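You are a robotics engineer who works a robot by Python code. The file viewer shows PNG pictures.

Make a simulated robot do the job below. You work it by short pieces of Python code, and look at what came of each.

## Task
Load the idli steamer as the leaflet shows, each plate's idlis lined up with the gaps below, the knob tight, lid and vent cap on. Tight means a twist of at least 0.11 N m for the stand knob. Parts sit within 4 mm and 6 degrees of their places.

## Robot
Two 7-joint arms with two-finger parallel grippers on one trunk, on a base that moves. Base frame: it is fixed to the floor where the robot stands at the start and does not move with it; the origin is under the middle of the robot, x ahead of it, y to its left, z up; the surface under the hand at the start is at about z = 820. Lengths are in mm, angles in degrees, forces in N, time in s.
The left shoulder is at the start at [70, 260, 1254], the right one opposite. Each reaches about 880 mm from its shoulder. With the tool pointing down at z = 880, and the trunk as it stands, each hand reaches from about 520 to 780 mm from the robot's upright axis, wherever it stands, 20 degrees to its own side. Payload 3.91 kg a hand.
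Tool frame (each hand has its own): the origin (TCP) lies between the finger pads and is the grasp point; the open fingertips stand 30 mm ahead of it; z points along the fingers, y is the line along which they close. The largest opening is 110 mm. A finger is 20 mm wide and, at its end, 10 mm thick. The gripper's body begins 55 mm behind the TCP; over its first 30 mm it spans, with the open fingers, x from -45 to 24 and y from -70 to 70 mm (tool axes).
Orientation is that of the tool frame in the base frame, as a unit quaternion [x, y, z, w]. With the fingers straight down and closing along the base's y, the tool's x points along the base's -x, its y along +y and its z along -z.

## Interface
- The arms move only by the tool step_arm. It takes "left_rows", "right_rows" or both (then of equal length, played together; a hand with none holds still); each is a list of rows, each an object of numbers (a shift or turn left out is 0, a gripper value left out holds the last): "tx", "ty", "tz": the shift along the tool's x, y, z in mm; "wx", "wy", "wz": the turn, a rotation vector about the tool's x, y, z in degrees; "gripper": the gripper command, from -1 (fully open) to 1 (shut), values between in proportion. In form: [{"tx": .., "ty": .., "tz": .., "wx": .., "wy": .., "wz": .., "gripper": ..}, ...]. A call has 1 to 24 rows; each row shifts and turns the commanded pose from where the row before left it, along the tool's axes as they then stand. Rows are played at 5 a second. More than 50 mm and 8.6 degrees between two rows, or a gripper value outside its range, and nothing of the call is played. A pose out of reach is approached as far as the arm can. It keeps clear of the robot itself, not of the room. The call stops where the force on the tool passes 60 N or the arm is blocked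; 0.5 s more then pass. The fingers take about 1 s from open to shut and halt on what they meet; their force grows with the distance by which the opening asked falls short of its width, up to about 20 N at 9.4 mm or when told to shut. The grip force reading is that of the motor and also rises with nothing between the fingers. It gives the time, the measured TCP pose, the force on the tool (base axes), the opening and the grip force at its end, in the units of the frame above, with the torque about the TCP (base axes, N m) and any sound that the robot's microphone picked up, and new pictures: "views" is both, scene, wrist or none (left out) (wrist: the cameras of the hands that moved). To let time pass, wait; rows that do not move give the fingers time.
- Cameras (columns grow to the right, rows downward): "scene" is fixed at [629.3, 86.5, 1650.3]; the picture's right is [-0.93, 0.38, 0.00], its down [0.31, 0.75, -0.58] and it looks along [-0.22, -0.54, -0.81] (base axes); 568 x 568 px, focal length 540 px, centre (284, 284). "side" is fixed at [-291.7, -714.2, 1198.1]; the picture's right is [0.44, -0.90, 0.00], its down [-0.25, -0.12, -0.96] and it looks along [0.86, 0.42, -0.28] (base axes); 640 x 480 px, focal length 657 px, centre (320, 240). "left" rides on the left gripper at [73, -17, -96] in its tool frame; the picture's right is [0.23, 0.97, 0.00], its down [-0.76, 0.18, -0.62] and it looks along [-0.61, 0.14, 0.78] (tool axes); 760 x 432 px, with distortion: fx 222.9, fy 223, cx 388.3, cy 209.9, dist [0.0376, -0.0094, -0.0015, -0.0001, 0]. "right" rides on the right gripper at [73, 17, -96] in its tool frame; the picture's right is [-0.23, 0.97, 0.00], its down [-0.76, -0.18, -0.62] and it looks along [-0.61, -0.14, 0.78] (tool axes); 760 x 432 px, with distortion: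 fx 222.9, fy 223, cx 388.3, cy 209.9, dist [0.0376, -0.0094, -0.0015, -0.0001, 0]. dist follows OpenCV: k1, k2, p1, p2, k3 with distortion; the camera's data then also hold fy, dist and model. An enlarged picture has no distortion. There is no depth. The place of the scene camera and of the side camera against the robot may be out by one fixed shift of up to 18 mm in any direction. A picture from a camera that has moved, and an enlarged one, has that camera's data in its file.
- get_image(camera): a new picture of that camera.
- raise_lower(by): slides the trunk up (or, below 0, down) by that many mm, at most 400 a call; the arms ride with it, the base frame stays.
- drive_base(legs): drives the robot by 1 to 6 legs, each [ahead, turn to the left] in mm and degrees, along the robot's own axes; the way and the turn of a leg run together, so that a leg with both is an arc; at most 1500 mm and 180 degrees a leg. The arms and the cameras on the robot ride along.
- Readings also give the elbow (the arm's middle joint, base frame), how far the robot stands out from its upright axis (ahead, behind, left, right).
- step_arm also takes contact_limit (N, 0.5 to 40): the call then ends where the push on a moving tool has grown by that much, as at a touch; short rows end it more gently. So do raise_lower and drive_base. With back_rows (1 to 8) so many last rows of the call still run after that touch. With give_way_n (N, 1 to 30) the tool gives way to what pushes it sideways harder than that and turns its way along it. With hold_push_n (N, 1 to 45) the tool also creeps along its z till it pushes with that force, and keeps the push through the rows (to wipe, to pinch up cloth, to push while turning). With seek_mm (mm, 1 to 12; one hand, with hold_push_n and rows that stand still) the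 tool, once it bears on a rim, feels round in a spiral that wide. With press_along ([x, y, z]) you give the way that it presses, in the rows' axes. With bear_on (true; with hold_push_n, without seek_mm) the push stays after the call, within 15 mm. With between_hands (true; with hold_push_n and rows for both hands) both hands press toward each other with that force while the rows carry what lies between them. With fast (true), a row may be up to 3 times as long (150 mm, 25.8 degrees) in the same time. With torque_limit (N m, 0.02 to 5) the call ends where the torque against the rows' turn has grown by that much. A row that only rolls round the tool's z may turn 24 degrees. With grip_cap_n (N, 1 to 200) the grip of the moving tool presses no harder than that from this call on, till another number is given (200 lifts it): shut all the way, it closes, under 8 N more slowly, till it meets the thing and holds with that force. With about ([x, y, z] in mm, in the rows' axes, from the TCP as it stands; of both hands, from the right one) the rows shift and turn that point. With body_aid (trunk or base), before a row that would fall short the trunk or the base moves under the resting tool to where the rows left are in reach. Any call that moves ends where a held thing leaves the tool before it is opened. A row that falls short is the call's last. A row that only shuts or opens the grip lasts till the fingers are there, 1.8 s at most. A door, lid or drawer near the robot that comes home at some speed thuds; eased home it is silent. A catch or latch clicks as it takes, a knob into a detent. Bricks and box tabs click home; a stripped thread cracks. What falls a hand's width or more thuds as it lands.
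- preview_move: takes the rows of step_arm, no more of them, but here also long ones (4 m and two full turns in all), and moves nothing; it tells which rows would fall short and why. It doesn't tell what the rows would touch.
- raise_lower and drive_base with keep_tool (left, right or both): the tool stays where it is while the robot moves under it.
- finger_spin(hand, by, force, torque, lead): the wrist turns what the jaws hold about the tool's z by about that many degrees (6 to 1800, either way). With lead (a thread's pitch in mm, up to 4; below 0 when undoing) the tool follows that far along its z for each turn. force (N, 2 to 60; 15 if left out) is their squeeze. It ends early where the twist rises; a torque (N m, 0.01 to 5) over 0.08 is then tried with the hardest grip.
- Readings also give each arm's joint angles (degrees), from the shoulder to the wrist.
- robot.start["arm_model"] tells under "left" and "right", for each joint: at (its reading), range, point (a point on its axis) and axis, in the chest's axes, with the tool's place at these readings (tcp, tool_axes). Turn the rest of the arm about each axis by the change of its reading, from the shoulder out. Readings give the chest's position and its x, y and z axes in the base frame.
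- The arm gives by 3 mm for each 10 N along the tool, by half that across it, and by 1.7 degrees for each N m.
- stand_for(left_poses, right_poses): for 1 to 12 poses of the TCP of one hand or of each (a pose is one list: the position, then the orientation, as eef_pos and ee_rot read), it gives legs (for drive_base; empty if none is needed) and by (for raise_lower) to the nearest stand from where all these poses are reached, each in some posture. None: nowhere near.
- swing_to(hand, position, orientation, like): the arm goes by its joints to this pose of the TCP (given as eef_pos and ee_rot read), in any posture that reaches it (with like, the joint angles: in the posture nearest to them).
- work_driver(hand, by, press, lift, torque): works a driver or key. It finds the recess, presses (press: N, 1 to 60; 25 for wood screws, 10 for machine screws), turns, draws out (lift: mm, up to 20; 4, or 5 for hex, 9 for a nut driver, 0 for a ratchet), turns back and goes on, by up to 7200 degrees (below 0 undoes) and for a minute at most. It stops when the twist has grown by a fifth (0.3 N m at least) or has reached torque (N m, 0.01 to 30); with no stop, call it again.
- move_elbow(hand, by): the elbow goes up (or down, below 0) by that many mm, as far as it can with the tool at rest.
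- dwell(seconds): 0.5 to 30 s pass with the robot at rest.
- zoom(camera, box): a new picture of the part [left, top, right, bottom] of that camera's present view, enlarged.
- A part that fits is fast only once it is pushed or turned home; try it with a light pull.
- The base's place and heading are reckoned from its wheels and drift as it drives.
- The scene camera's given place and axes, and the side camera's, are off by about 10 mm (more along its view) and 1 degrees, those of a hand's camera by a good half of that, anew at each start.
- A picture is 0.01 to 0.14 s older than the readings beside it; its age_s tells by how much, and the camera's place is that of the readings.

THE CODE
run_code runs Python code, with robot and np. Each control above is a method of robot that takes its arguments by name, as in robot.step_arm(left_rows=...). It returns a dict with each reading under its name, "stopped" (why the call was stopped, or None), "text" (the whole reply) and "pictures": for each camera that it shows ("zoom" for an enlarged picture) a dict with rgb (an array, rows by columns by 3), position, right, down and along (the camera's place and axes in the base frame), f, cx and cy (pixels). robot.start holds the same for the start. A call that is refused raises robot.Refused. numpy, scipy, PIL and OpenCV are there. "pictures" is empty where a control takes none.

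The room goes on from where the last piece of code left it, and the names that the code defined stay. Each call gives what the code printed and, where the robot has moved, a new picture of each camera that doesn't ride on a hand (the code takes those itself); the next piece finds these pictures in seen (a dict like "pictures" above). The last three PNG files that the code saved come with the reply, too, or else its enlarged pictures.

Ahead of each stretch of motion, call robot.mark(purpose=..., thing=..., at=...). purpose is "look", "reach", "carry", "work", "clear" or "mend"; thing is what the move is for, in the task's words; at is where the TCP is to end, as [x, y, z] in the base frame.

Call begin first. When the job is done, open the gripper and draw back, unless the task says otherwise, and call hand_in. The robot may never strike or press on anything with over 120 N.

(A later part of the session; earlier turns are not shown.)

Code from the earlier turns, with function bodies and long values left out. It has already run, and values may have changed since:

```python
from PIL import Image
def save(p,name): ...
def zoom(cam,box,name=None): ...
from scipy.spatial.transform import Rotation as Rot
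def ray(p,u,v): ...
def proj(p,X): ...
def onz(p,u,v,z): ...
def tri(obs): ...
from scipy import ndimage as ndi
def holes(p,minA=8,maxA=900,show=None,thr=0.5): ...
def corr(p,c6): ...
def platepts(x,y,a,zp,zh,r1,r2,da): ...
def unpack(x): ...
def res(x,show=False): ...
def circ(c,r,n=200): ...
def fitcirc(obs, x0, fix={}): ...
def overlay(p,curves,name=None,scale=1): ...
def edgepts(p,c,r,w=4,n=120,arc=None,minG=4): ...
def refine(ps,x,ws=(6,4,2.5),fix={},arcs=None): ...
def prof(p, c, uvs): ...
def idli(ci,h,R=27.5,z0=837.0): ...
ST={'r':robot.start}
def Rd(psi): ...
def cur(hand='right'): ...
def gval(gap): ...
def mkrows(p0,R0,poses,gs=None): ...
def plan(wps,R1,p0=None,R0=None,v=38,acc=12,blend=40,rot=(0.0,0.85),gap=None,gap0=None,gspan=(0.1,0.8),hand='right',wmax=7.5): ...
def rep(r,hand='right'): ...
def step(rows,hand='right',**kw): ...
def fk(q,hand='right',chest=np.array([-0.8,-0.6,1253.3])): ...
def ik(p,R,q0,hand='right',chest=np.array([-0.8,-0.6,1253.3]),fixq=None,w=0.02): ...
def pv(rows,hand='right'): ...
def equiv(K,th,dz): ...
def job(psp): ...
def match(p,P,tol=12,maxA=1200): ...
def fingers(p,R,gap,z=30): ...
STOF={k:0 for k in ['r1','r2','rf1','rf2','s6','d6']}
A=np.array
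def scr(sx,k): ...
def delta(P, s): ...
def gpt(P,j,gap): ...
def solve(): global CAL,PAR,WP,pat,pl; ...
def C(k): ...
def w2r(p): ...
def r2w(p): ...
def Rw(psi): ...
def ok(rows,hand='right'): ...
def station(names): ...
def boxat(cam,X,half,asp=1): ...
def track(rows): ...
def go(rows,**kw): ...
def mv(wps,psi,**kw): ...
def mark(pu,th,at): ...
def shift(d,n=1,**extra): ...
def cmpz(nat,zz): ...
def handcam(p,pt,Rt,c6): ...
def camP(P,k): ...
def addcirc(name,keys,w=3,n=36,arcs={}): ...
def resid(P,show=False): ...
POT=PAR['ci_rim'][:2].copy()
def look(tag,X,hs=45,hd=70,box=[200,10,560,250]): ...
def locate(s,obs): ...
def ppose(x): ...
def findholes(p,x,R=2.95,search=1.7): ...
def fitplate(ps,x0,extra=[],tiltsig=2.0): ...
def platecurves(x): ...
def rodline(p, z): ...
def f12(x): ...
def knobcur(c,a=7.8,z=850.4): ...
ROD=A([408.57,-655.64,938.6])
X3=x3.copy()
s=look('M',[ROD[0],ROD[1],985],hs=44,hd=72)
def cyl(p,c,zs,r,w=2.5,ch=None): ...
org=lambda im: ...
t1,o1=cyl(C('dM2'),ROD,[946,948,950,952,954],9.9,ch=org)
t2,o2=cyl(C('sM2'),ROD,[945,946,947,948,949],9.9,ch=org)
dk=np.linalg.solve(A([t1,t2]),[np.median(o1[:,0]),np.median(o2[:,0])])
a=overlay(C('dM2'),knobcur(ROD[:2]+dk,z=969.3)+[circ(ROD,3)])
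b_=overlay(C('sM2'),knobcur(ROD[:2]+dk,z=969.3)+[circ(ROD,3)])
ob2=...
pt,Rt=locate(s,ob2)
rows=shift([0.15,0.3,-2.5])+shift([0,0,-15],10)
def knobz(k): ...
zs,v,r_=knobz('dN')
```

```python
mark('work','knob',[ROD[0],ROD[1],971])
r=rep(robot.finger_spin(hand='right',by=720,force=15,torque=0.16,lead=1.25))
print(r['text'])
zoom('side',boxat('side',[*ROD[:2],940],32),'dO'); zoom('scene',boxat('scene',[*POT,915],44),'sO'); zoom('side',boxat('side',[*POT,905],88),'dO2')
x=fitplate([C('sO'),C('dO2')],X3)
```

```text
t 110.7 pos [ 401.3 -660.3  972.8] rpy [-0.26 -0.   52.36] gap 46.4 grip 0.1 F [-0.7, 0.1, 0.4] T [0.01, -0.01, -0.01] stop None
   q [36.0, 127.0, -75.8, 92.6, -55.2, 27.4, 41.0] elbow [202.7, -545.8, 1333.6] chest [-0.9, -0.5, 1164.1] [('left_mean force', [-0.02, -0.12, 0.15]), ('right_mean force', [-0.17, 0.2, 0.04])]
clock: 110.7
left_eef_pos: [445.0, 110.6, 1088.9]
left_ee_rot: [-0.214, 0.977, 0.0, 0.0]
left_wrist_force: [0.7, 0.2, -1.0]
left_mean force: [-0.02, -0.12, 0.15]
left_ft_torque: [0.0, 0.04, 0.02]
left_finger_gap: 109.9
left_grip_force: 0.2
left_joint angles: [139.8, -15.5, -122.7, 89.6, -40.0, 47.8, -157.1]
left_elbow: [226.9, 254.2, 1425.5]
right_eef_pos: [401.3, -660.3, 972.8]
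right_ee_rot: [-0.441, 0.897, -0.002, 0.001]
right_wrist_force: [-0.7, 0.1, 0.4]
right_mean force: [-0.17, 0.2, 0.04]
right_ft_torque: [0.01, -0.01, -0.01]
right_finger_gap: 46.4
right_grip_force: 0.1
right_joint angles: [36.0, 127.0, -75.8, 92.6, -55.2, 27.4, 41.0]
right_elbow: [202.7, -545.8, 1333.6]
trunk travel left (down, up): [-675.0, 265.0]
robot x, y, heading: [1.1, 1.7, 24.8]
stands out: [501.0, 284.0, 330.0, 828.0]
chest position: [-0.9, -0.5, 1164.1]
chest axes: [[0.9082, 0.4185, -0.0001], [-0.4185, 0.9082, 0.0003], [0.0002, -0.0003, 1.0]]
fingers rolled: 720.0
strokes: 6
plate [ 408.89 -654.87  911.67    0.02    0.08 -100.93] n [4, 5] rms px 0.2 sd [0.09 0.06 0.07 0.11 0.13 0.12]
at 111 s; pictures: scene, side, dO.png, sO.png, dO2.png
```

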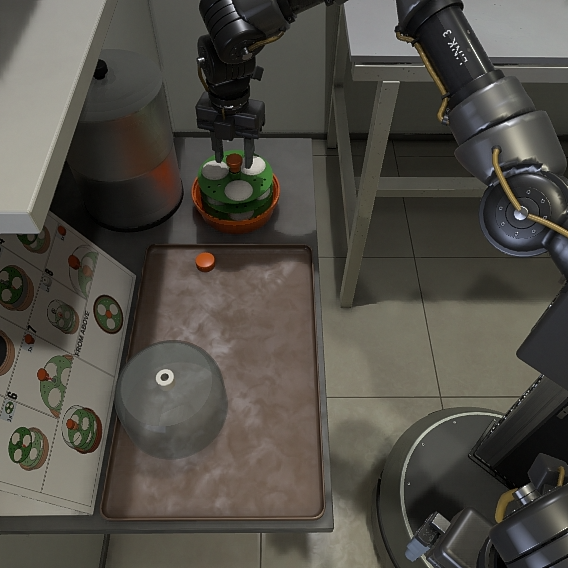

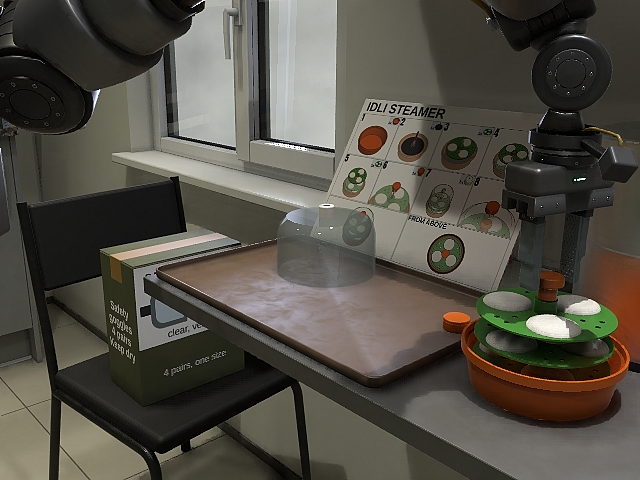

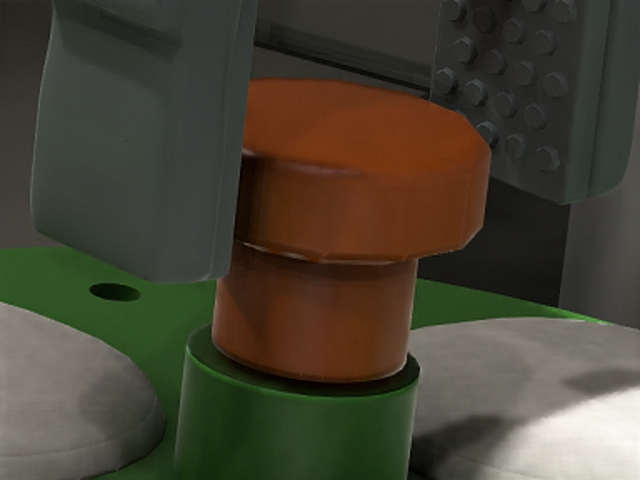

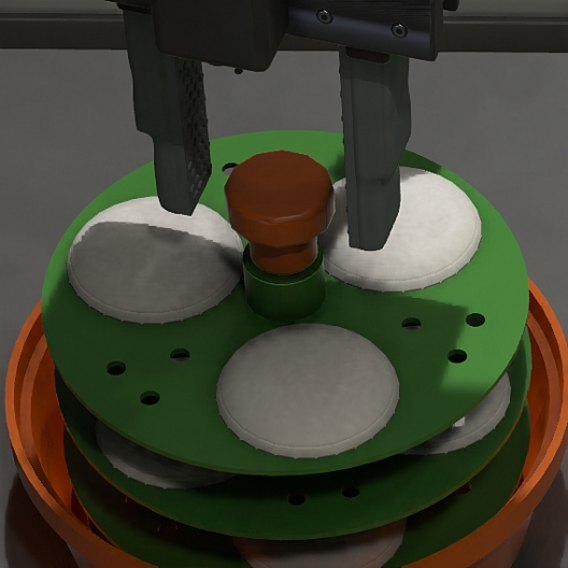

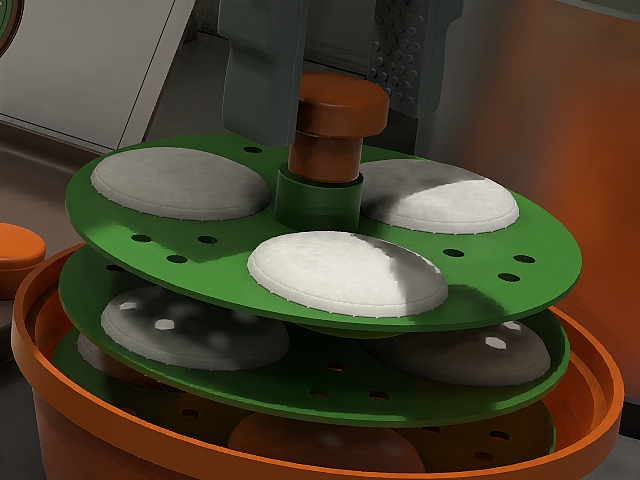

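```python
X3b=x.copy()
def holeang(p,uvs,z,c=None):
    c=ROD[:2] if c is None else c; out=[]
    for u,v in uvs:
        X=onz(p,u,v,z)[:2]-c; out.append((round(float(np.linalg.norm(X)),1),round(float(np.degrees(np.arctan2(X[1],X[0]))),1)))
    return out
print('p2',holeang(C('dO2'),[(337.5,366.5),(379.5,395),(318,393)],883.8),holeang(C('sO'),[(296.5,498),(350.5,491)],883.8))
print('p2 before',holeang(C('sR4'),[(309,497.5),(361.5,487.5)],883.8))
print('p1',holeang(C('dO2'),[(498,434.5),(482,456),(189,413)],855.85),'before',holeang(C('dK'),[(502,458),(197,446)],855.85))
zs,v,r_=knobz('dO')
for z in np.arange(925,931,.3): i=np.argmin(abs(zs-z)); print(round(z,1),round(v[i]),round(r_[i]),end=' | ')
print()
zoom('scene',boxat('scene',[*ROD[:2],945],18),'sO2'); zoom('side',boxat('side',[*ROD[:2],1035],60),'dO3')
s=station(['sO','dO3'])
```

```text
p2 [(40.5, -161.0), (57.8, -153.2), (59.0, -169.7)] [(58.0, 71.8), (58.4, 87.7)]
p2 before [(58.1, 75.4), (58.2, 91.2)]
p1 [(56.6, -92.7), (56.6, -109.4), (40.5, 137.6)] before [(57.4, -88.3), (39.9, 141.7)]
925.0 -51 43 | 925.3 -64 43 | 925.6 -60 48 | 925.9 -67 22 | 926.2 -38 14 | 926.5 -8 13 | 926.8 24 10 | 927.1 57 8 | 927.4 67 20 | 927.7 74 51 | 928.0 88 63 | 928.3 71 82 | 928.6 71 90 | 928.9 71 93 | 929.2 70 93 | 929.5 70 94 | 929.8 69 94 | 930.1 70 95 | 930.4 70 95 | 930.7 69 95 |
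at 111 s; pictures: sO2.png, dO3.png
```

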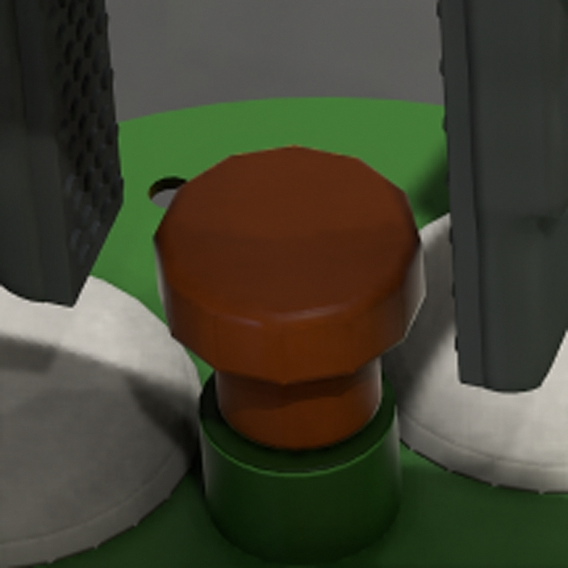

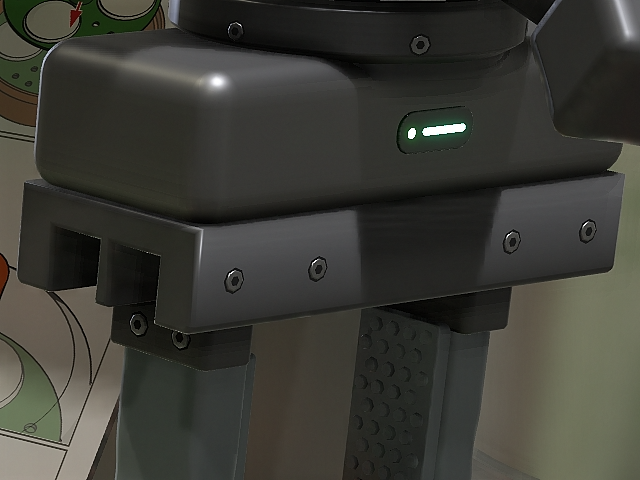

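```python
ob2=[('dO3',scr(1,2),A([234.5,280.5]),1),('dO3',scr(1,1),A([318,268.5]),1),('dO3',scr(1,-1),A([512,242]),1),('dO3',scr(1,-2),A([588,231.5]),1),
('sO',scr(-1,1),A([324.5,16]),1.),('sO',scr(-1,2),A([399.5,31]),1.)]
pt,Rt=locate(s,ob2)
t1,o1=cyl(C('dO'),ROD,[930,932,934,936],9.9,ch=org); t2,o2=cyl(C('sO2'),ROD,[929,930,931,932],9.9,ch=org); print(o1.T,o2.T)
dk=np.linalg.solve(A([t1,t2]),[np.median(o1[:,0]),np.median(o2[:,0])]); KC=ROD[:2]+dk; print('knob',KC,'in tool',Rt.inv().apply([*KC,953.4]-pt))
V=A([onz(C('sO2'),u,v,952.3) for u,v in [(295,146),(359,158),(406,192),(229,156),(178,188),(153,239)]]); d=V[:,:2]-KC
print(np.linalg.norm(d,axis=1),np.degrees(np.arctan2(d[:,1],d[:,0]))%30)
```

```text
tool [ 408.27 -655.48  973.05] [-0.22  0.01 52.82] max res 0.8 n 6 tool-cmd [ 1.   -0.79 -1.15]
[[ 0.44  0.32  0.32 -0.28]
 [19.84 20.08 20.08 18.8 ]] [[-0.28 -0.34  1.9   0.38]
 [20.32 20.28 19.   18.52]]
knob [ 408.72 -655.3 ] in tool [-0.42 -0.18 19.65]
[16.32 16.48 16.36 16.19 15.73 15.53] [5.96 7.76 8.43 4.47 3.86 8.32]
at 111 s; pictures: none, as the robot has not moved
```

```python
CMD=[pt.copy(),Rd(52.8)]
rows=[dict(wz=-16),dict(wz=-22),dict(wz=-20.7)]
track0=CMD[1]*Rot.from_euler('z',-58.7,degrees=True); t=track0.inv().apply([KC[0]-pt[0],KC[1]-pt[1],-0.8])
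rows+=[dict(tx=float(t[0]),ty=float(t[1]),tz=float(t[2]),gripper=gval(36)),dict(gripper=1)]
r=go(ok(rows))
rows=[dict(wz=w) for w in [8,14]+[17]*8+[14,8]]
r=go(rows,hold_push_n=8,torque_limit=0.14)
print(r['text'])
zoom('side',boxat('side',[*ROD[:2],940],32),'dP'); zoom('scene',boxat('scene',[*POT,915],44),'sP'); zoom('side',boxat('side',[*POT,905],88),'dP2')
x=fitplate([C('sP'),C('dP2')],X3b)
```

```text
t 112.9 pos [ 402.  -659.1  971.1] rpy [ -0.     0.41 111.35] gap 30.2 grip 19.9 F [-0.1, -0.5, 0.7] T [0.0, -0.02, 0.02] stop None
   q [26.3, 128.9, -78.0, 94.5, -42.3, 30.6, -12.5] elbow [223.6, -532.0, 1360.7] chest [-1.0, -0.4, 1164.1] []
   cmd [ 408.72 -655.3   972.25] read-cmd [-0.75  0.72 -1.15]
t 115.8 pos [ 401.8 -660.8  971.5] rpy [ -0.12  -0.22 -69.06] gap 30.2 grip 19.2 F [-0.2, -1.0, 7.0] T [0.01, 0.02, 0.01] stop None
   q [54.0, 122.9, -73.4, 88.4, -75.8, 18.8, 154.5] elbow [180.9, -568.1, 1279.2] chest [-0.7, 0.2, 1165.6] []
   cmd [ 408.72 -655.3   972.25] read-cmd [-0.94 -0.98 -0.75]
clock: 115.8
left_eef_pos: [442.9, 110.4, 1087.8]
left_ee_rot: [-0.214, 0.977, 0.0, 0.0]
left_wrist_force: [0.4, -0.1, 0.6]
left_ft_torque: [0.0, -0.01, -0.03]
left_finger_gap: 109.9
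left_grip_force: 0.0
left_joint angles: [139.8, -15.5, -122.7, 89.6, -40.0, 47.8, -157.1]
left_elbow: [226.9, 254.2, 1425.5]
right_eef_pos: [401.8, -660.8, 971.5]
right_ee_rot: [0.567, 0.824, -0.002, 0.001]
right_wrist_force: [-0.2, -1.0, 7.0]
right_ft_torque: [0.01, 0.02, 0.01]
right_finger_gap: 30.2
right_grip_force: 19.2
right_joint angles: [54.0, 122.9, -73.4, 88.4, -75.8, 18.8, 154.5]
right_elbow: [180.9, -568.1, 1279.2]
right joints allow a turn about the tool's z of: [20.0, -360.0]
trunk travel left (down, up): [-675.0, 265.0]
robot x, y, heading: [1.1, 1.7, 24.8]
stands out: [501.0, 284.0, 331.0, 820.0]
chest position: [-0.7, 0.2, 1165.6]
chest axes: [[0.9082, 0.4185, 0.0], [-0.4185, 0.9082, -0.0005], [-0.0002, 0.0005, 1.0]]
plate [ 408.93 -655.23  911.61    0.02   -0.05 -101.17] n [4, 5] rms px 0.14 sd [0.09 0.06 0.06 0.1  0.1  0.1 ]
at 116 s; pictures: scene, side, dP.png, sP.png, dP2.png
```

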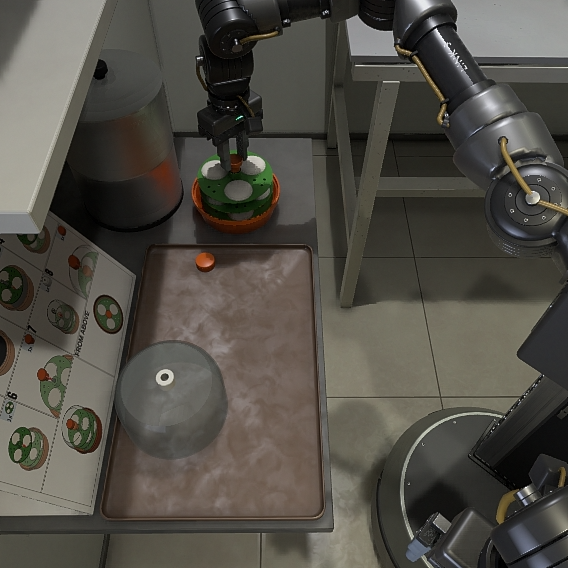

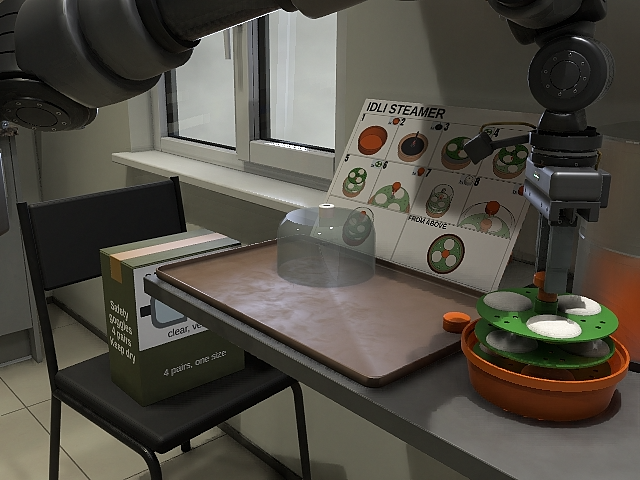

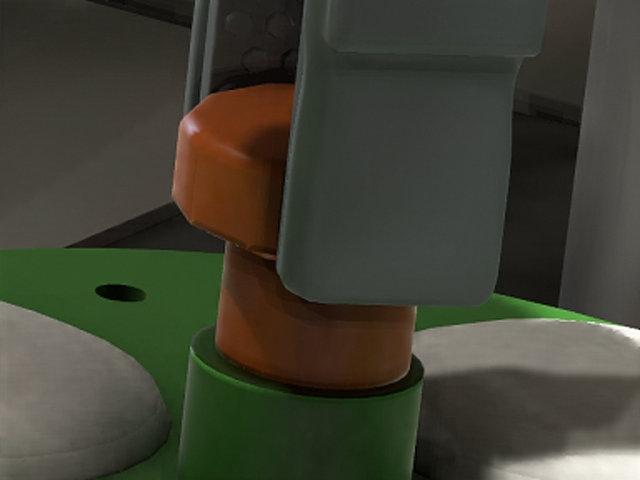

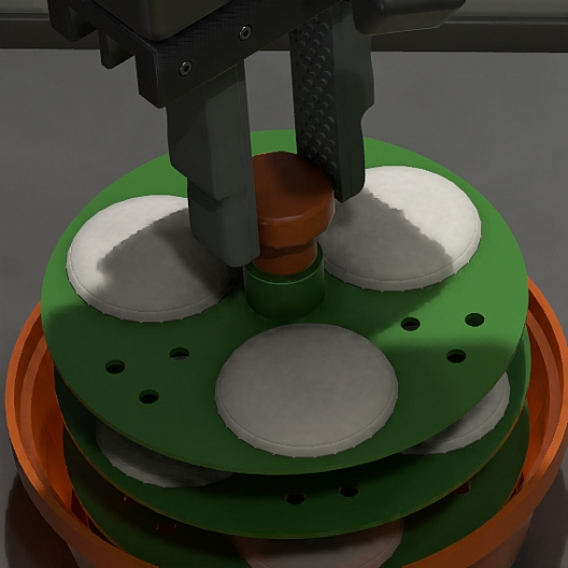

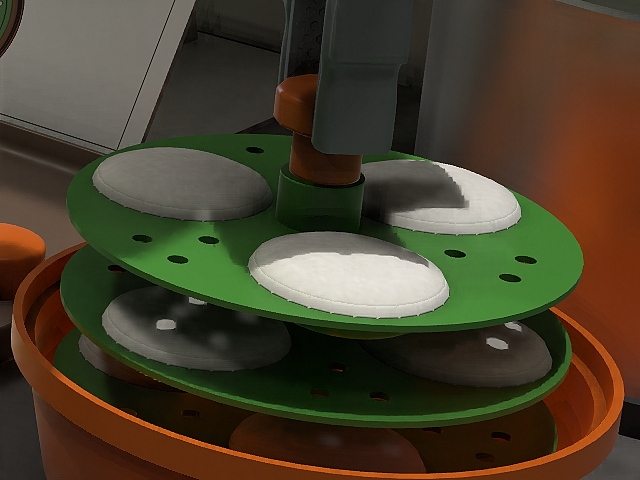

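```python
r=go([dict(tz=-1.5,gripper=gval(41))])
rows=[dict(wz=-w) for w in [16,24,24,24,24,24,24,20]]+[dict(gripper=1)]
r=go(ok(rows))
rows=[dict(wz=w) for w in [8,12,12,10,8]+[5]*17]+[dict(),dict()]
r=go(rows,hold_push_n=10,torque_limit=0.09)
print(r['text'])
zoom('side',boxat('side',[*ROD[:2],940],32),'dQ'); zoom('scene',boxat('scene',[*POT,915],44),'sQ'); zoom('side',boxat('side',[*POT,905],88),'dQ2')
x=fitplate([C('sQ'),C('dQ2')],x)
```

```text
t 117.1 pos [ 402.8 -660.6  970.1] rpy [ -0.19  -0.13 -69.22] gap 41.3 grip 0.0 F [-0.2, 0.6, 0.3] T [0.01, 0.0, 0.0] stop None
   q [52.2, 123.3, -73.5, 88.9, -74.0, 19.7, 155.3] elbow [184.5, -567.3, 1282.0] chest [-0.4, 0.1, 1162.8] []
   cmd [ 408.72 -655.3   973.75] read-cmd [ 0.06 -0.78 -3.65]
t 119.5 pos [ 403.  -660.2  970.6] rpy [  0.28   0.19 111.19] gap 30.3 grip 19.8 F [-0.6, -1.1, -0.1] T [-0.01, -0.07, 0.03] stop None
   q [19.3, 129.7, -79.5, 94.9, -33.4, 32.8, -8.6] elbow [243.3, -514.7, 1372.3] chest [-0.4, 0.0, 1162.9] []
   cmd [ 408.72 -655.3   973.75] read-cmd [ 0.26 -0.38 -3.15]
t 124.5 pos [ 402.1 -660.4  969.7] rpy [ -0.34  -0.07 -23.9 ] gap 30.3 grip 19.7 F [-0.8, -0.1, 8.6] T [0.06, -0.01, 0.0] stop None
   q [42.4, 125.2, -74.8, 90.9, -63.0, 24.5, 114.1] elbow [195.5, -557.1, 1308.8] chest [-0.9, 0.3, 1163.0] [('left_mean force', [-0.28, -0.46, 0.03]), ('right_mean force', [-0.54, -0.05, 10.12])]
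   cmd [ 408.72 -655.3   973.75] read-cmd [-0.64 -0.58 -4.05]
clock: 124.5
left_eef_pos: [443.4, 110.8, 1088.2]
left_ee_rot: [-0.214, 0.977, 0.0, 0.001]
left_wrist_force: [0.2, 0.2, -0.3]
left_mean force: [-0.28, -0.46, 0.03]
left_ft_torque: [-0.02, -0.04, 0.0]
left_finger_gap: 109.9
left_grip_force: 0.1
left_joint angles: [139.9, -15.5, -122.7, 89.5, -40.1, 48.0, -157.2]
left_elbow: [229.7, 252.5, 1423.5]
right_eef_pos: [402.1, -660.4, 969.7]
right_ee_rot: [0.207, 0.978, -0.003, 0.0]
right_wrist_force: [-0.8, -0.1, 8.6]
right_mean force: [-0.54, -0.05, 10.12]
right_ft_torque: [0.06, -0.01, 0.0]
right_finger_gap: 30.3
right_grip_force: 19.7
right_joint angles: [42.4, 125.2, -74.8, 90.9, -63.0, 24.5, 114.1]
right_elbow: [195.5, -557.1, 1308.8]
right joints allow a turn about the tool's z of: [60.0, -320.0]
trunk travel left (down, up): [-675.0, 265.0]
robot x, y, heading: [1.1, 1.7, 24.8]
stands out: [501.0, 284.0, 331.0, 822.0]
chest position: [-0.9, 0.3, 1163.0]
chest axes: [[0.9082, 0.4185, 0.0002], [-0.4185, 0.9082, -0.001], [-0.0006, 0.0008, 1.0]]
plate [ 409.52 -655.16  911.56    0.02    0.08 -101.32] n [5, 6] rms px 0.2 sd [0.08 0.06 0.06 0.1  0.1  0.1 ]
at 125 s; pictures: scene, side, dQ.png, sQ.png, dQ2.png
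```

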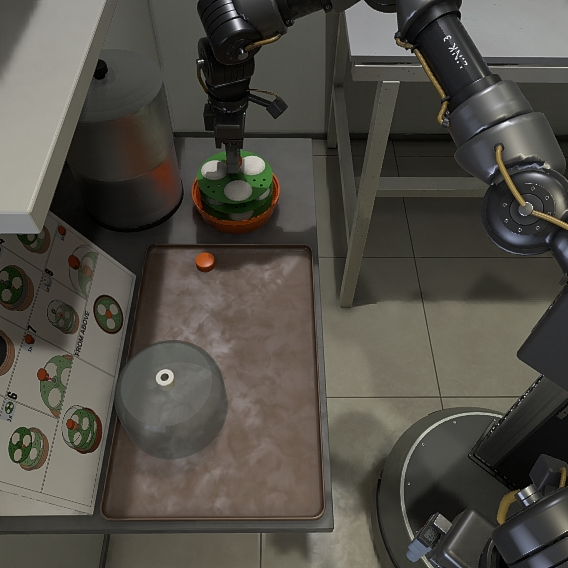

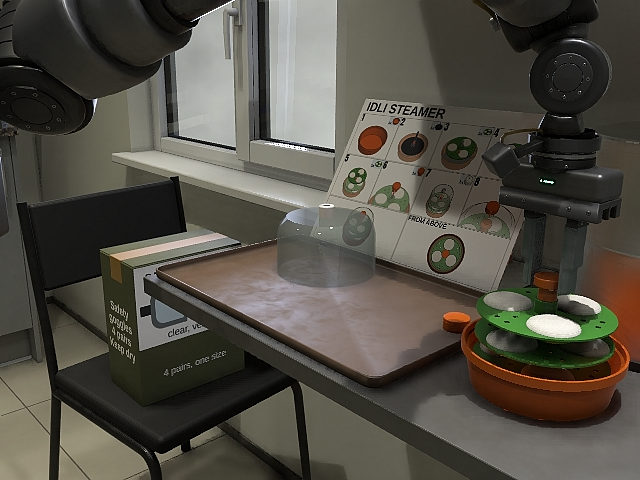

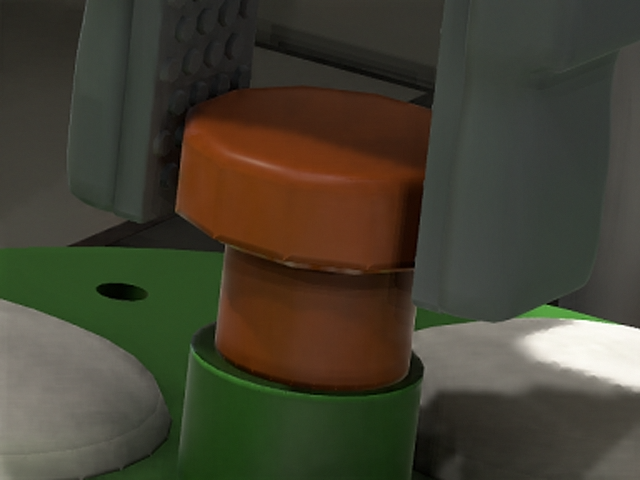

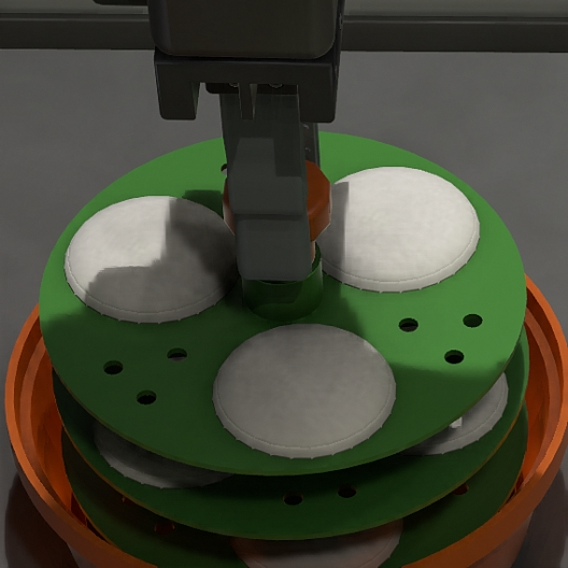

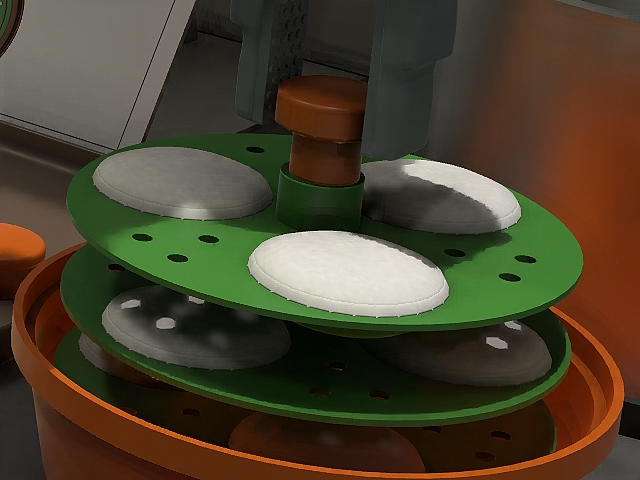

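```python
rows=[dict(wz=4) for _ in range(12)]+[dict(),dict()]
r=go(rows,hold_push_n=10,torque_limit=0.09)
zoom('side',boxat('side',[*ROD[:2],940],32),'dQ'); zoom('scene',boxat('scene',[*POT,915],44),'sQ'); zoom('side',boxat('side',[*POT,905],88),'dQ2')
x=fitplate([C('sQ'),C('dQ2')],x)
```

```text
t 128.3 pos [ 402.1 -660.1  969.6] rpy [ -0.08  -0.48 -71.77] gap 30.3 grip 19.7 F [0.4, -0.6, 10.3] T [-0.08, 0.16, 0.0] stop None
   q [49.8, 123.8, -73.9, 89.7, -71.1, 20.7, 159.1] elbow [186.6, -562.5, 1289.1] chest [-0.6, 0.2, 1163.1] [('left_mean force', [-0.06, -0.24, -0.39]), ('right_mean force', [0.45, -0.42, 9.75])]
   cmd [ 408.72 -655.3   973.75] read-cmd [-0.65 -0.28 -4.15]
plate [ 409.4  -655.07  911.53    0.02   -0.02 -101.6 ] n [4, 5] rms px 0.18 sd [0.09 0.06 0.07 0.1  0.11 0.11]
at 128 s; pictures: scene, side, dQ.png, sQ.png, dQ2.png
```

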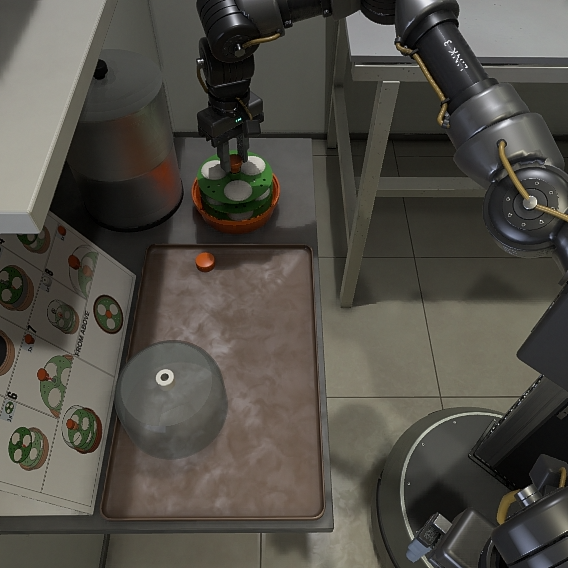

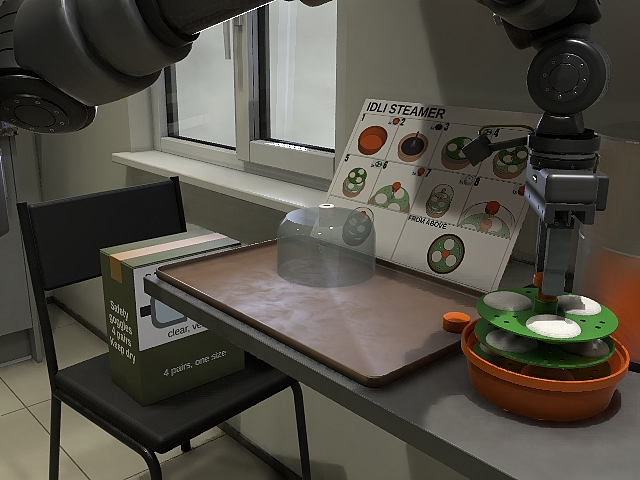

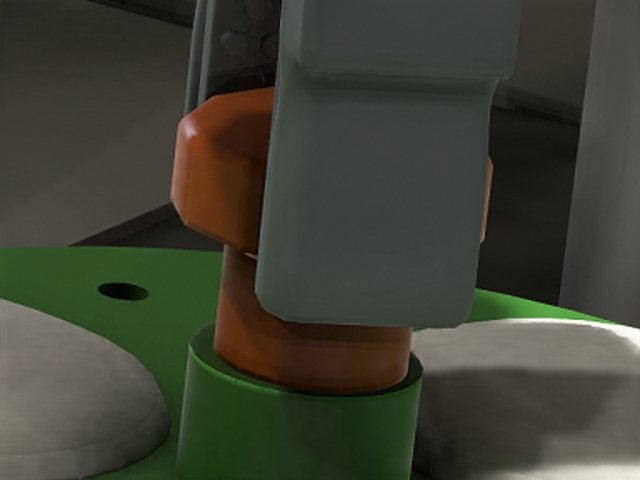

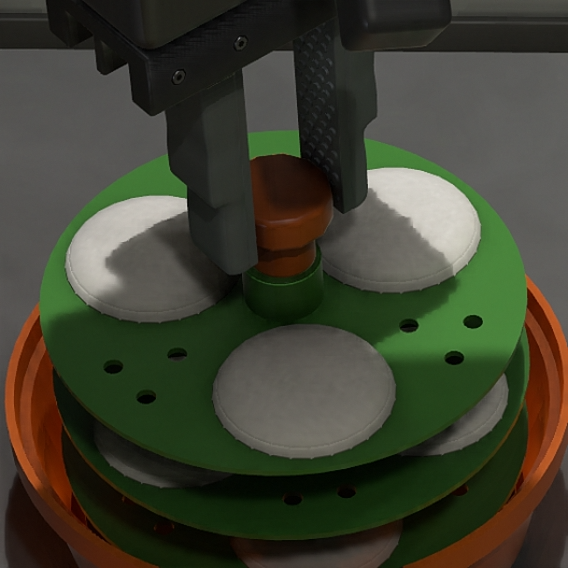

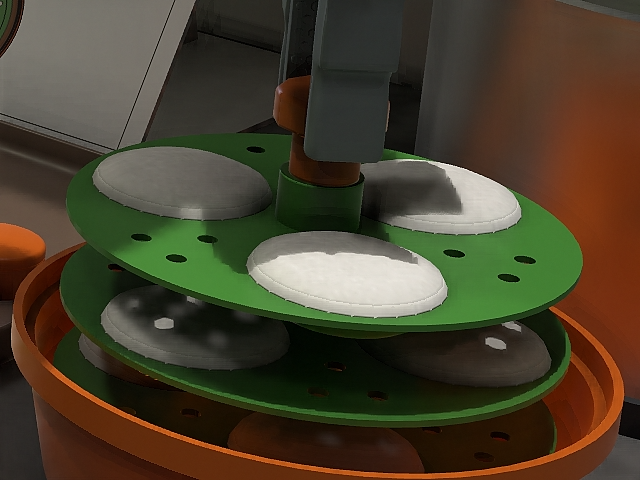

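```python
r=go([dict(tz=-2.5,gripper=gval(41))])
rows=[dict(wz=-w) for w in [14,24,24,24,24,24,16]]+[dict(gripper=1)]
r=go(ok(rows))
rows=[dict(wz=5) for _ in range(22)]+[dict(),dict()]
r=go(rows,hold_push_n=10,torque_limit=0.09)
zoom('side',boxat('side',[*ROD[:2],940],32),'dQ'); zoom('scene',boxat('scene',[*POT,915],44),'sQ'); zoom('side',boxat('side',[*POT,905],88),'dQ2')
x=fitplate([C('sQ'),C('dQ2')],x)
```

```text
t 129.2 pos [ 402.5 -658.9  965.2] rpy [ -0.14  -0.39 -71.77] gap 40.9 grip 0.0 F [-0.8, 0.4, -0.1] T [-0.03, -0.02, 0.04] stop None
   q [49.9, 123.7, -74.1, 89.7, -71.0, 20.6, 159.2] elbow [187.9, -564.4, 1289.0] chest [0.3, -0.2, 1163.4] []
   cmd [ 408.72 -655.3   976.25] read-cmd [ -0.26   0.92 -11.05]
t 131.5 pos [ 402.3 -659.3  965.2] rpy [ 0.09 -0.07 78.23] gap 30.6 grip 19.8 F [-0.1, 0.7, 1.3] T [0.05, 0.01, 0.02] stop None
   q [26.2, 128.3, -78.1, 93.8, -42.4, 31.0, 20.4] elbow [223.7, -531.9, 1353.7] chest [0.6, -0.4, 1163.5] []
   cmd [ 408.72 -655.3   976.25] read-cmd [ -0.45   0.52 -11.05]
t 133.0 pos [ 403.3 -659.9  966.8] rpy [ 0.06  0.51 65.51] gap 30.6 grip 19.9 F [1.0, -0.1, 2.9] T [0.04, 0.03, -0.06] stop stopped in row 4 (right hand): the torque grew by the amount asked; the commanded pose is now the measured one
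   q [28.3, 127.9, -77.6, 93.6, -45.4, 29.8, 31.9] elbow [223.1, -534.2, 1351.2] chest [0.5, -0.0, 1163.3] []
   cmd [ 409.27 -655.38  966.8 ] read-cmd [0. 0. 0.]
plate [ 409.69 -656.05  911.6     0.03    0.05 -101.14] n [5, 3] rms px 0.12 sd [0.13 0.13 0.09 0.2  0.23 0.21]
at 133 s; pictures: scene, side, dQ.png, sQ.png, dQ2.png
```

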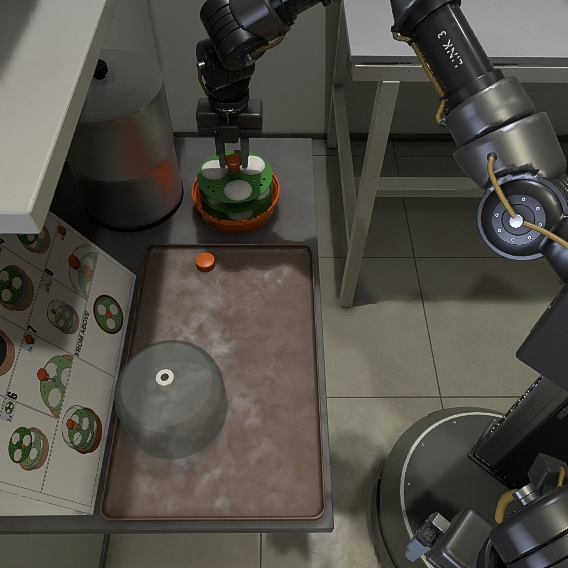

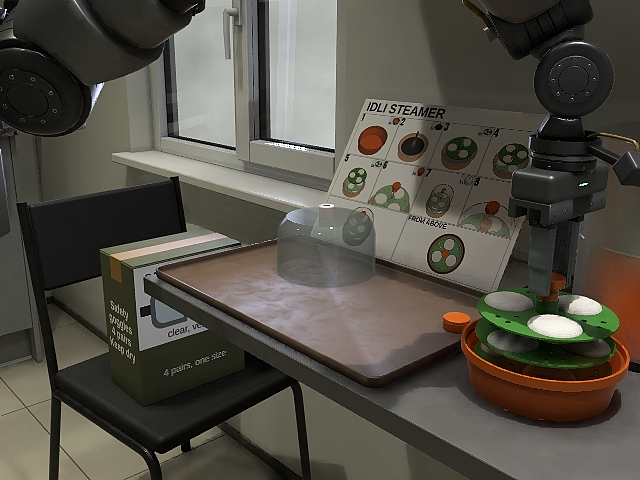

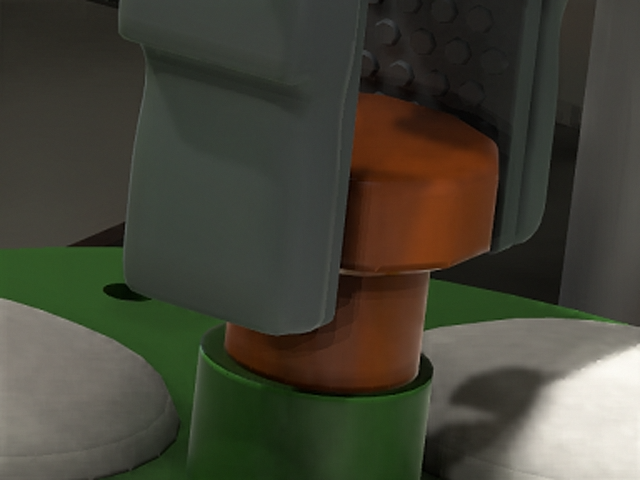

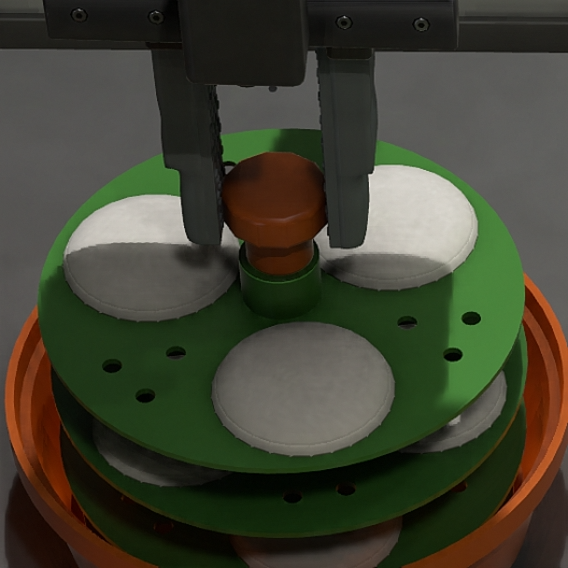

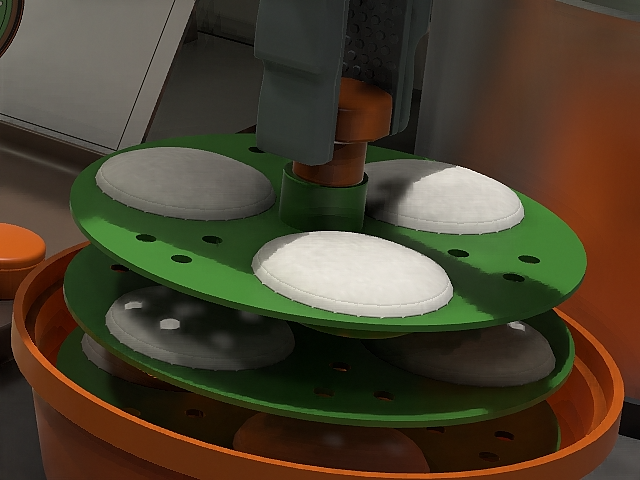

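```python
r=go([dict(),dict()]+[dict(wz=1.5) for _ in range(4)]+[dict(),dict(),dict()],hold_push_n=12,torque_limit=0.2)
print(r['text'].split('\n')[-2:])
print([k for k in robot.get_image(camera='side')])
```

```text
t 135.8 pos [ 403.1 -659.7  966.6] rpy [-0.38  0.48 60.  ] gap 30.6 grip 19.9 F [0.4, 0.1, 11.2] T [0.02, 0.04, 0.03] stop None
   q [29.5, 127.6, -77.5, 93.5, -46.4, 29.2, 37.0] elbow [217.2, -537.9, 1344.8] chest [0.5, 0.6, 1163.3] [('left_mean force', [0.05, -0.17, 0.05]), ('right_mean force', [-0.44, 0.11, 11.98])]
   cmd [ 409.27 -655.38  966.8 ] read-cmd [-0.2  0.2 -0.2]
['chest position: [0.5, 0.6, 1163.3]', 'chest axes: [[0.9082, 0.4185, 0.0], [-0.4185, 0.9082, -0.0009], [-0.0004, 0.0008, 1.0]]']
['stopped', 'text', 'taken', 'pictures']
at 136 s; pictures: scene, side
```

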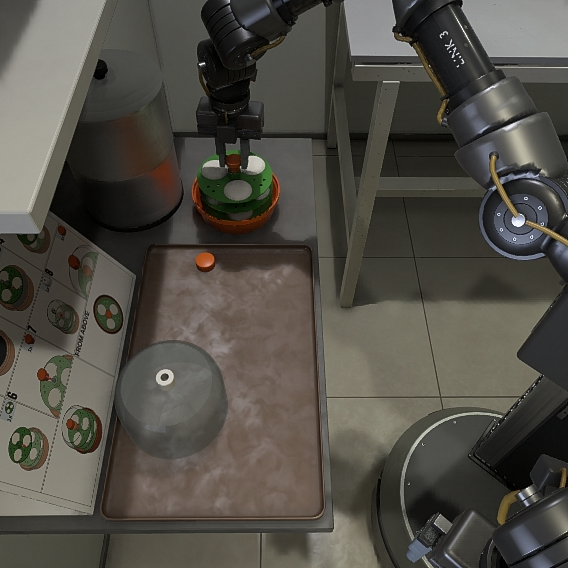

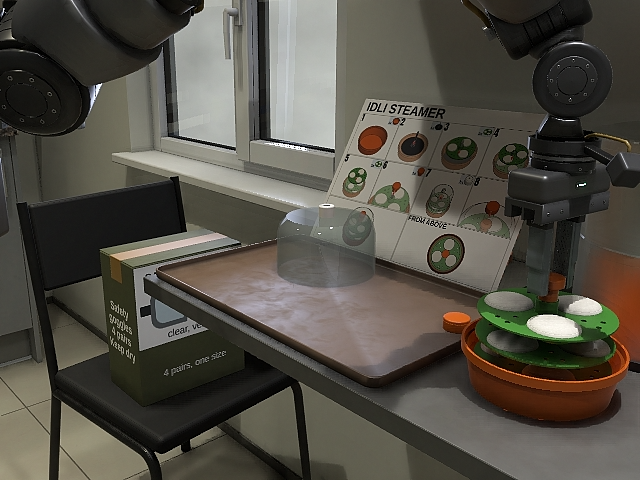

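```python
def chk():
    global x
    zoom('side',boxat('side',[*ROD[:2],940],32),'dQ'); zoom('scene',boxat('scene',[*POT,915],44),'sQ'); zoom('side',boxat('side',[*POT,905],88),'dQ2')
    x=fitplate([C('sQ'),C('dQ2')],x)
chk()
zs,v,r_=knobz('dQ')
for z in np.arange(925,929,.2): i=np.argmin(abs(zs-z)); print(round(z,1),round(v[i]),round(r_[i]),end=' | ')
```

```text
plate [ 409.49 -655.98  911.5    -0.07    0.11 -101.81] n [4, 3] rms px 0.14 sd [0.19 0.13 0.09 0.25 0.35 0.34]
925.0 -37 37 | 925.2 -49 32 | 925.4 -65 27 | 925.6 -67 26 | 925.8 -64 21 | 926.0 -65 8 | 926.2 0 10 | 926.4 65 18 | 926.6 102 29 | 926.8 109 34 | 927.0 93 42 | 927.2 80 49 | 927.4 74 52 | 927.6 68 55 | 927.8 65 58 | 928.0 65 61 | 928.2 64 64 | 928.4 62 67 | 928.6 62 69 | 928.8 62 72 |
at 136 s; pictures: dQ.png, sQ.png, dQ2.png
```

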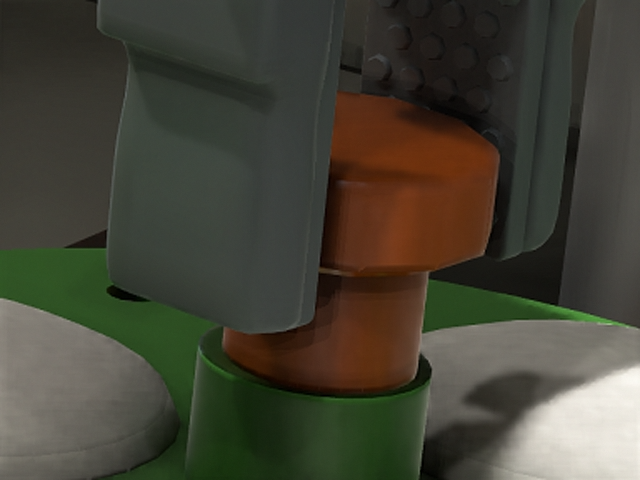

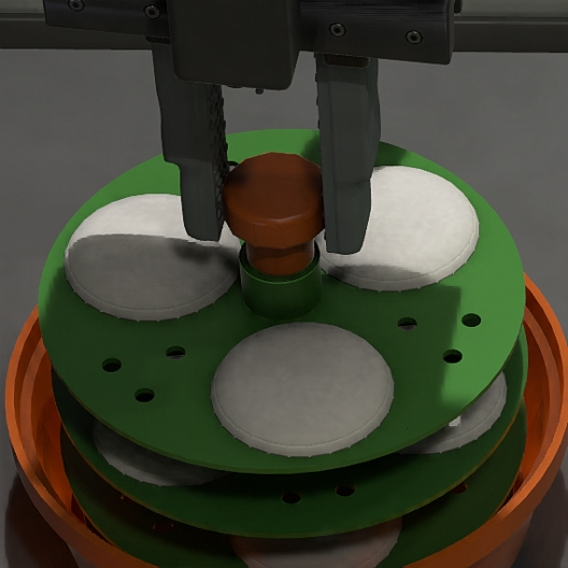

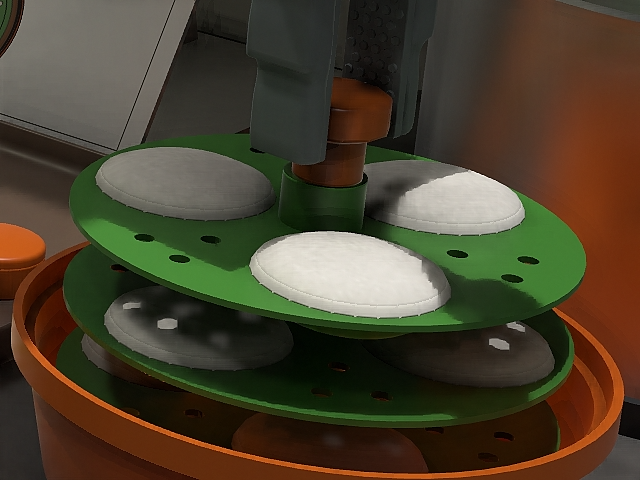

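```python
r=go([dict(wz=2) for _ in range(22)]+[dict(),dict()],hold_push_n=14,torque_limit=0.16)
chk()
```

```text
t 141.6 pos [ 402.1 -660.7  965.8] rpy [-0.7   0.46 34.44] gap 30.6 grip 20.0 F [0.1, -0.1, 2.4] T [0.01, 0.01, -0.08] stop stopped in row 15 (right hand): the torque grew by the amount asked; the commanded pose is now the measured one
   q [33.8, 126.9, -76.6, 92.9, -52.0, 27.3, 60.3] elbow [210.6, -540.8, 1335.2] chest [-0.7, 0.5, 1163.1] []
   cmd [ 408.08 -656.19  965.8 ] read-cmd [0. 0. 0.]
plate [ 409.56 -656.88  911.48   -0.15    0.25 -103.09] n [4, 4] rms px 0.12 sd [0.14 0.11 0.09 0.18 0.22 0.21]
at 142 s; pictures: scene, side, dQ.png, sQ.png, dQ2.png
```

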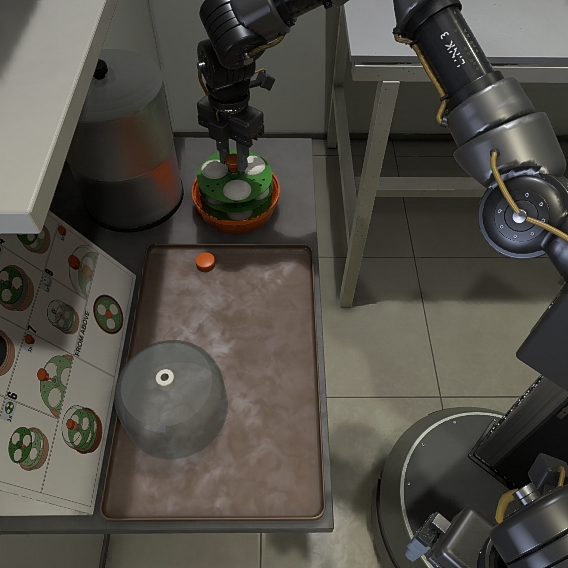

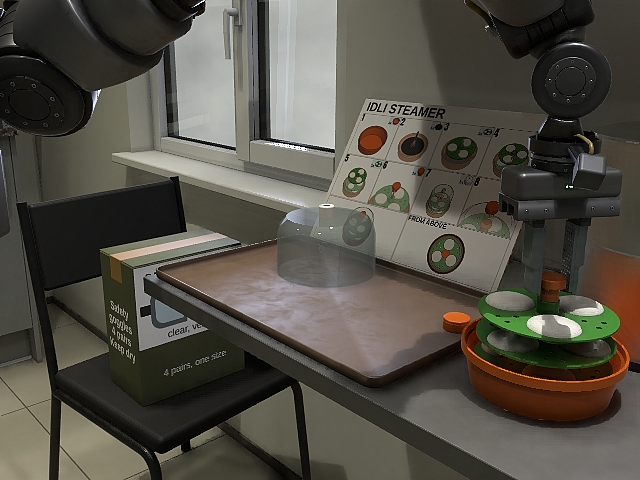

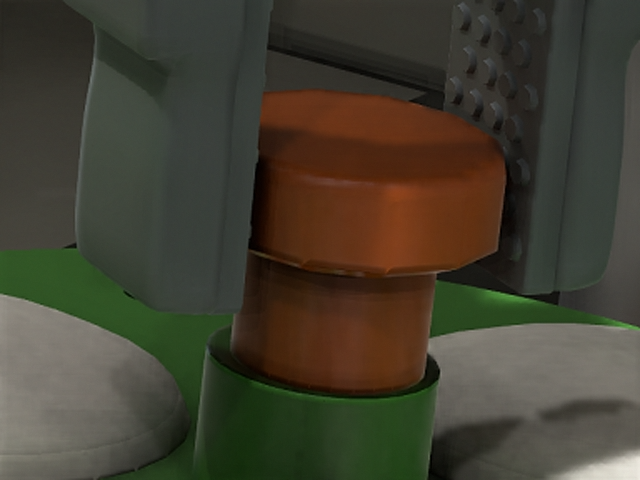

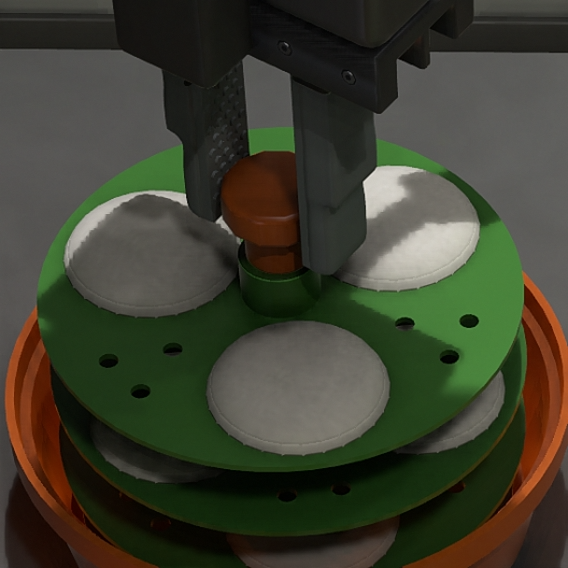

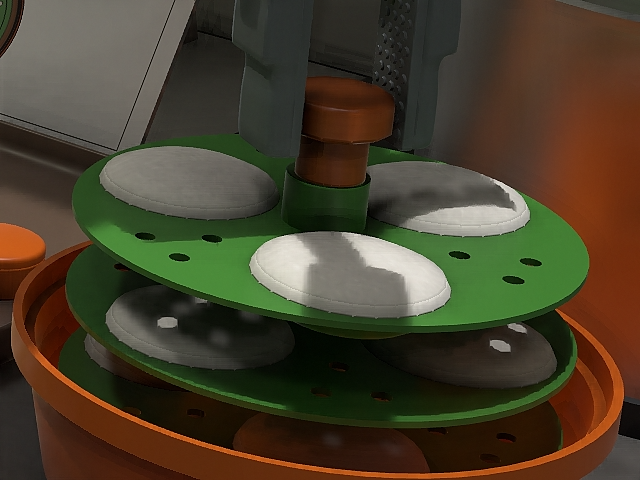

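```python
r=go([dict(),dict()]+[dict(wz=2) for _ in range(3)],hold_push_n=14,torque_limit=0.34,bear_on=True)
Ts=[r['right_ft_torque'][2]]
for i in range(3):
    r=robot.dwell(seconds=0.5); Ts.append(r['right_ft_torque'][2]); ST['r']=r
print(Ts,r['right_mean force'])
chk()
```

```text
t 143.3 pos [ 401.9 -660.5  965.5] rpy [-1.25  0.2  28.96] gap 30.6 grip 20.0 F [1.4, -0.7, 14.4] T [0.03, 0.0, 0.24] stop None
   q [35.0, 126.7, -76.8, 92.9, -52.8, 26.4, 65.4] elbow [205.9, -542.5, 1331.2] chest [0.3, 0.5, 1162.7] []
   cmd [ 408.08 -656.19  965.8 ] read-cmd [-0.2  0.2 -0.3]
[0.24, 0.09, 0.07, 0.02] [0.23, -0.33, 13.63]
plate [ 409.39 -656.7   911.38   -0.21    0.25 -103.81] n [4, 4] rms px 0.18 sd [0.14 0.11 0.09 0.19 0.24 0.23]
at 145 s; pictures: scene, side, dQ.png, sQ.png, dQ2.png
```

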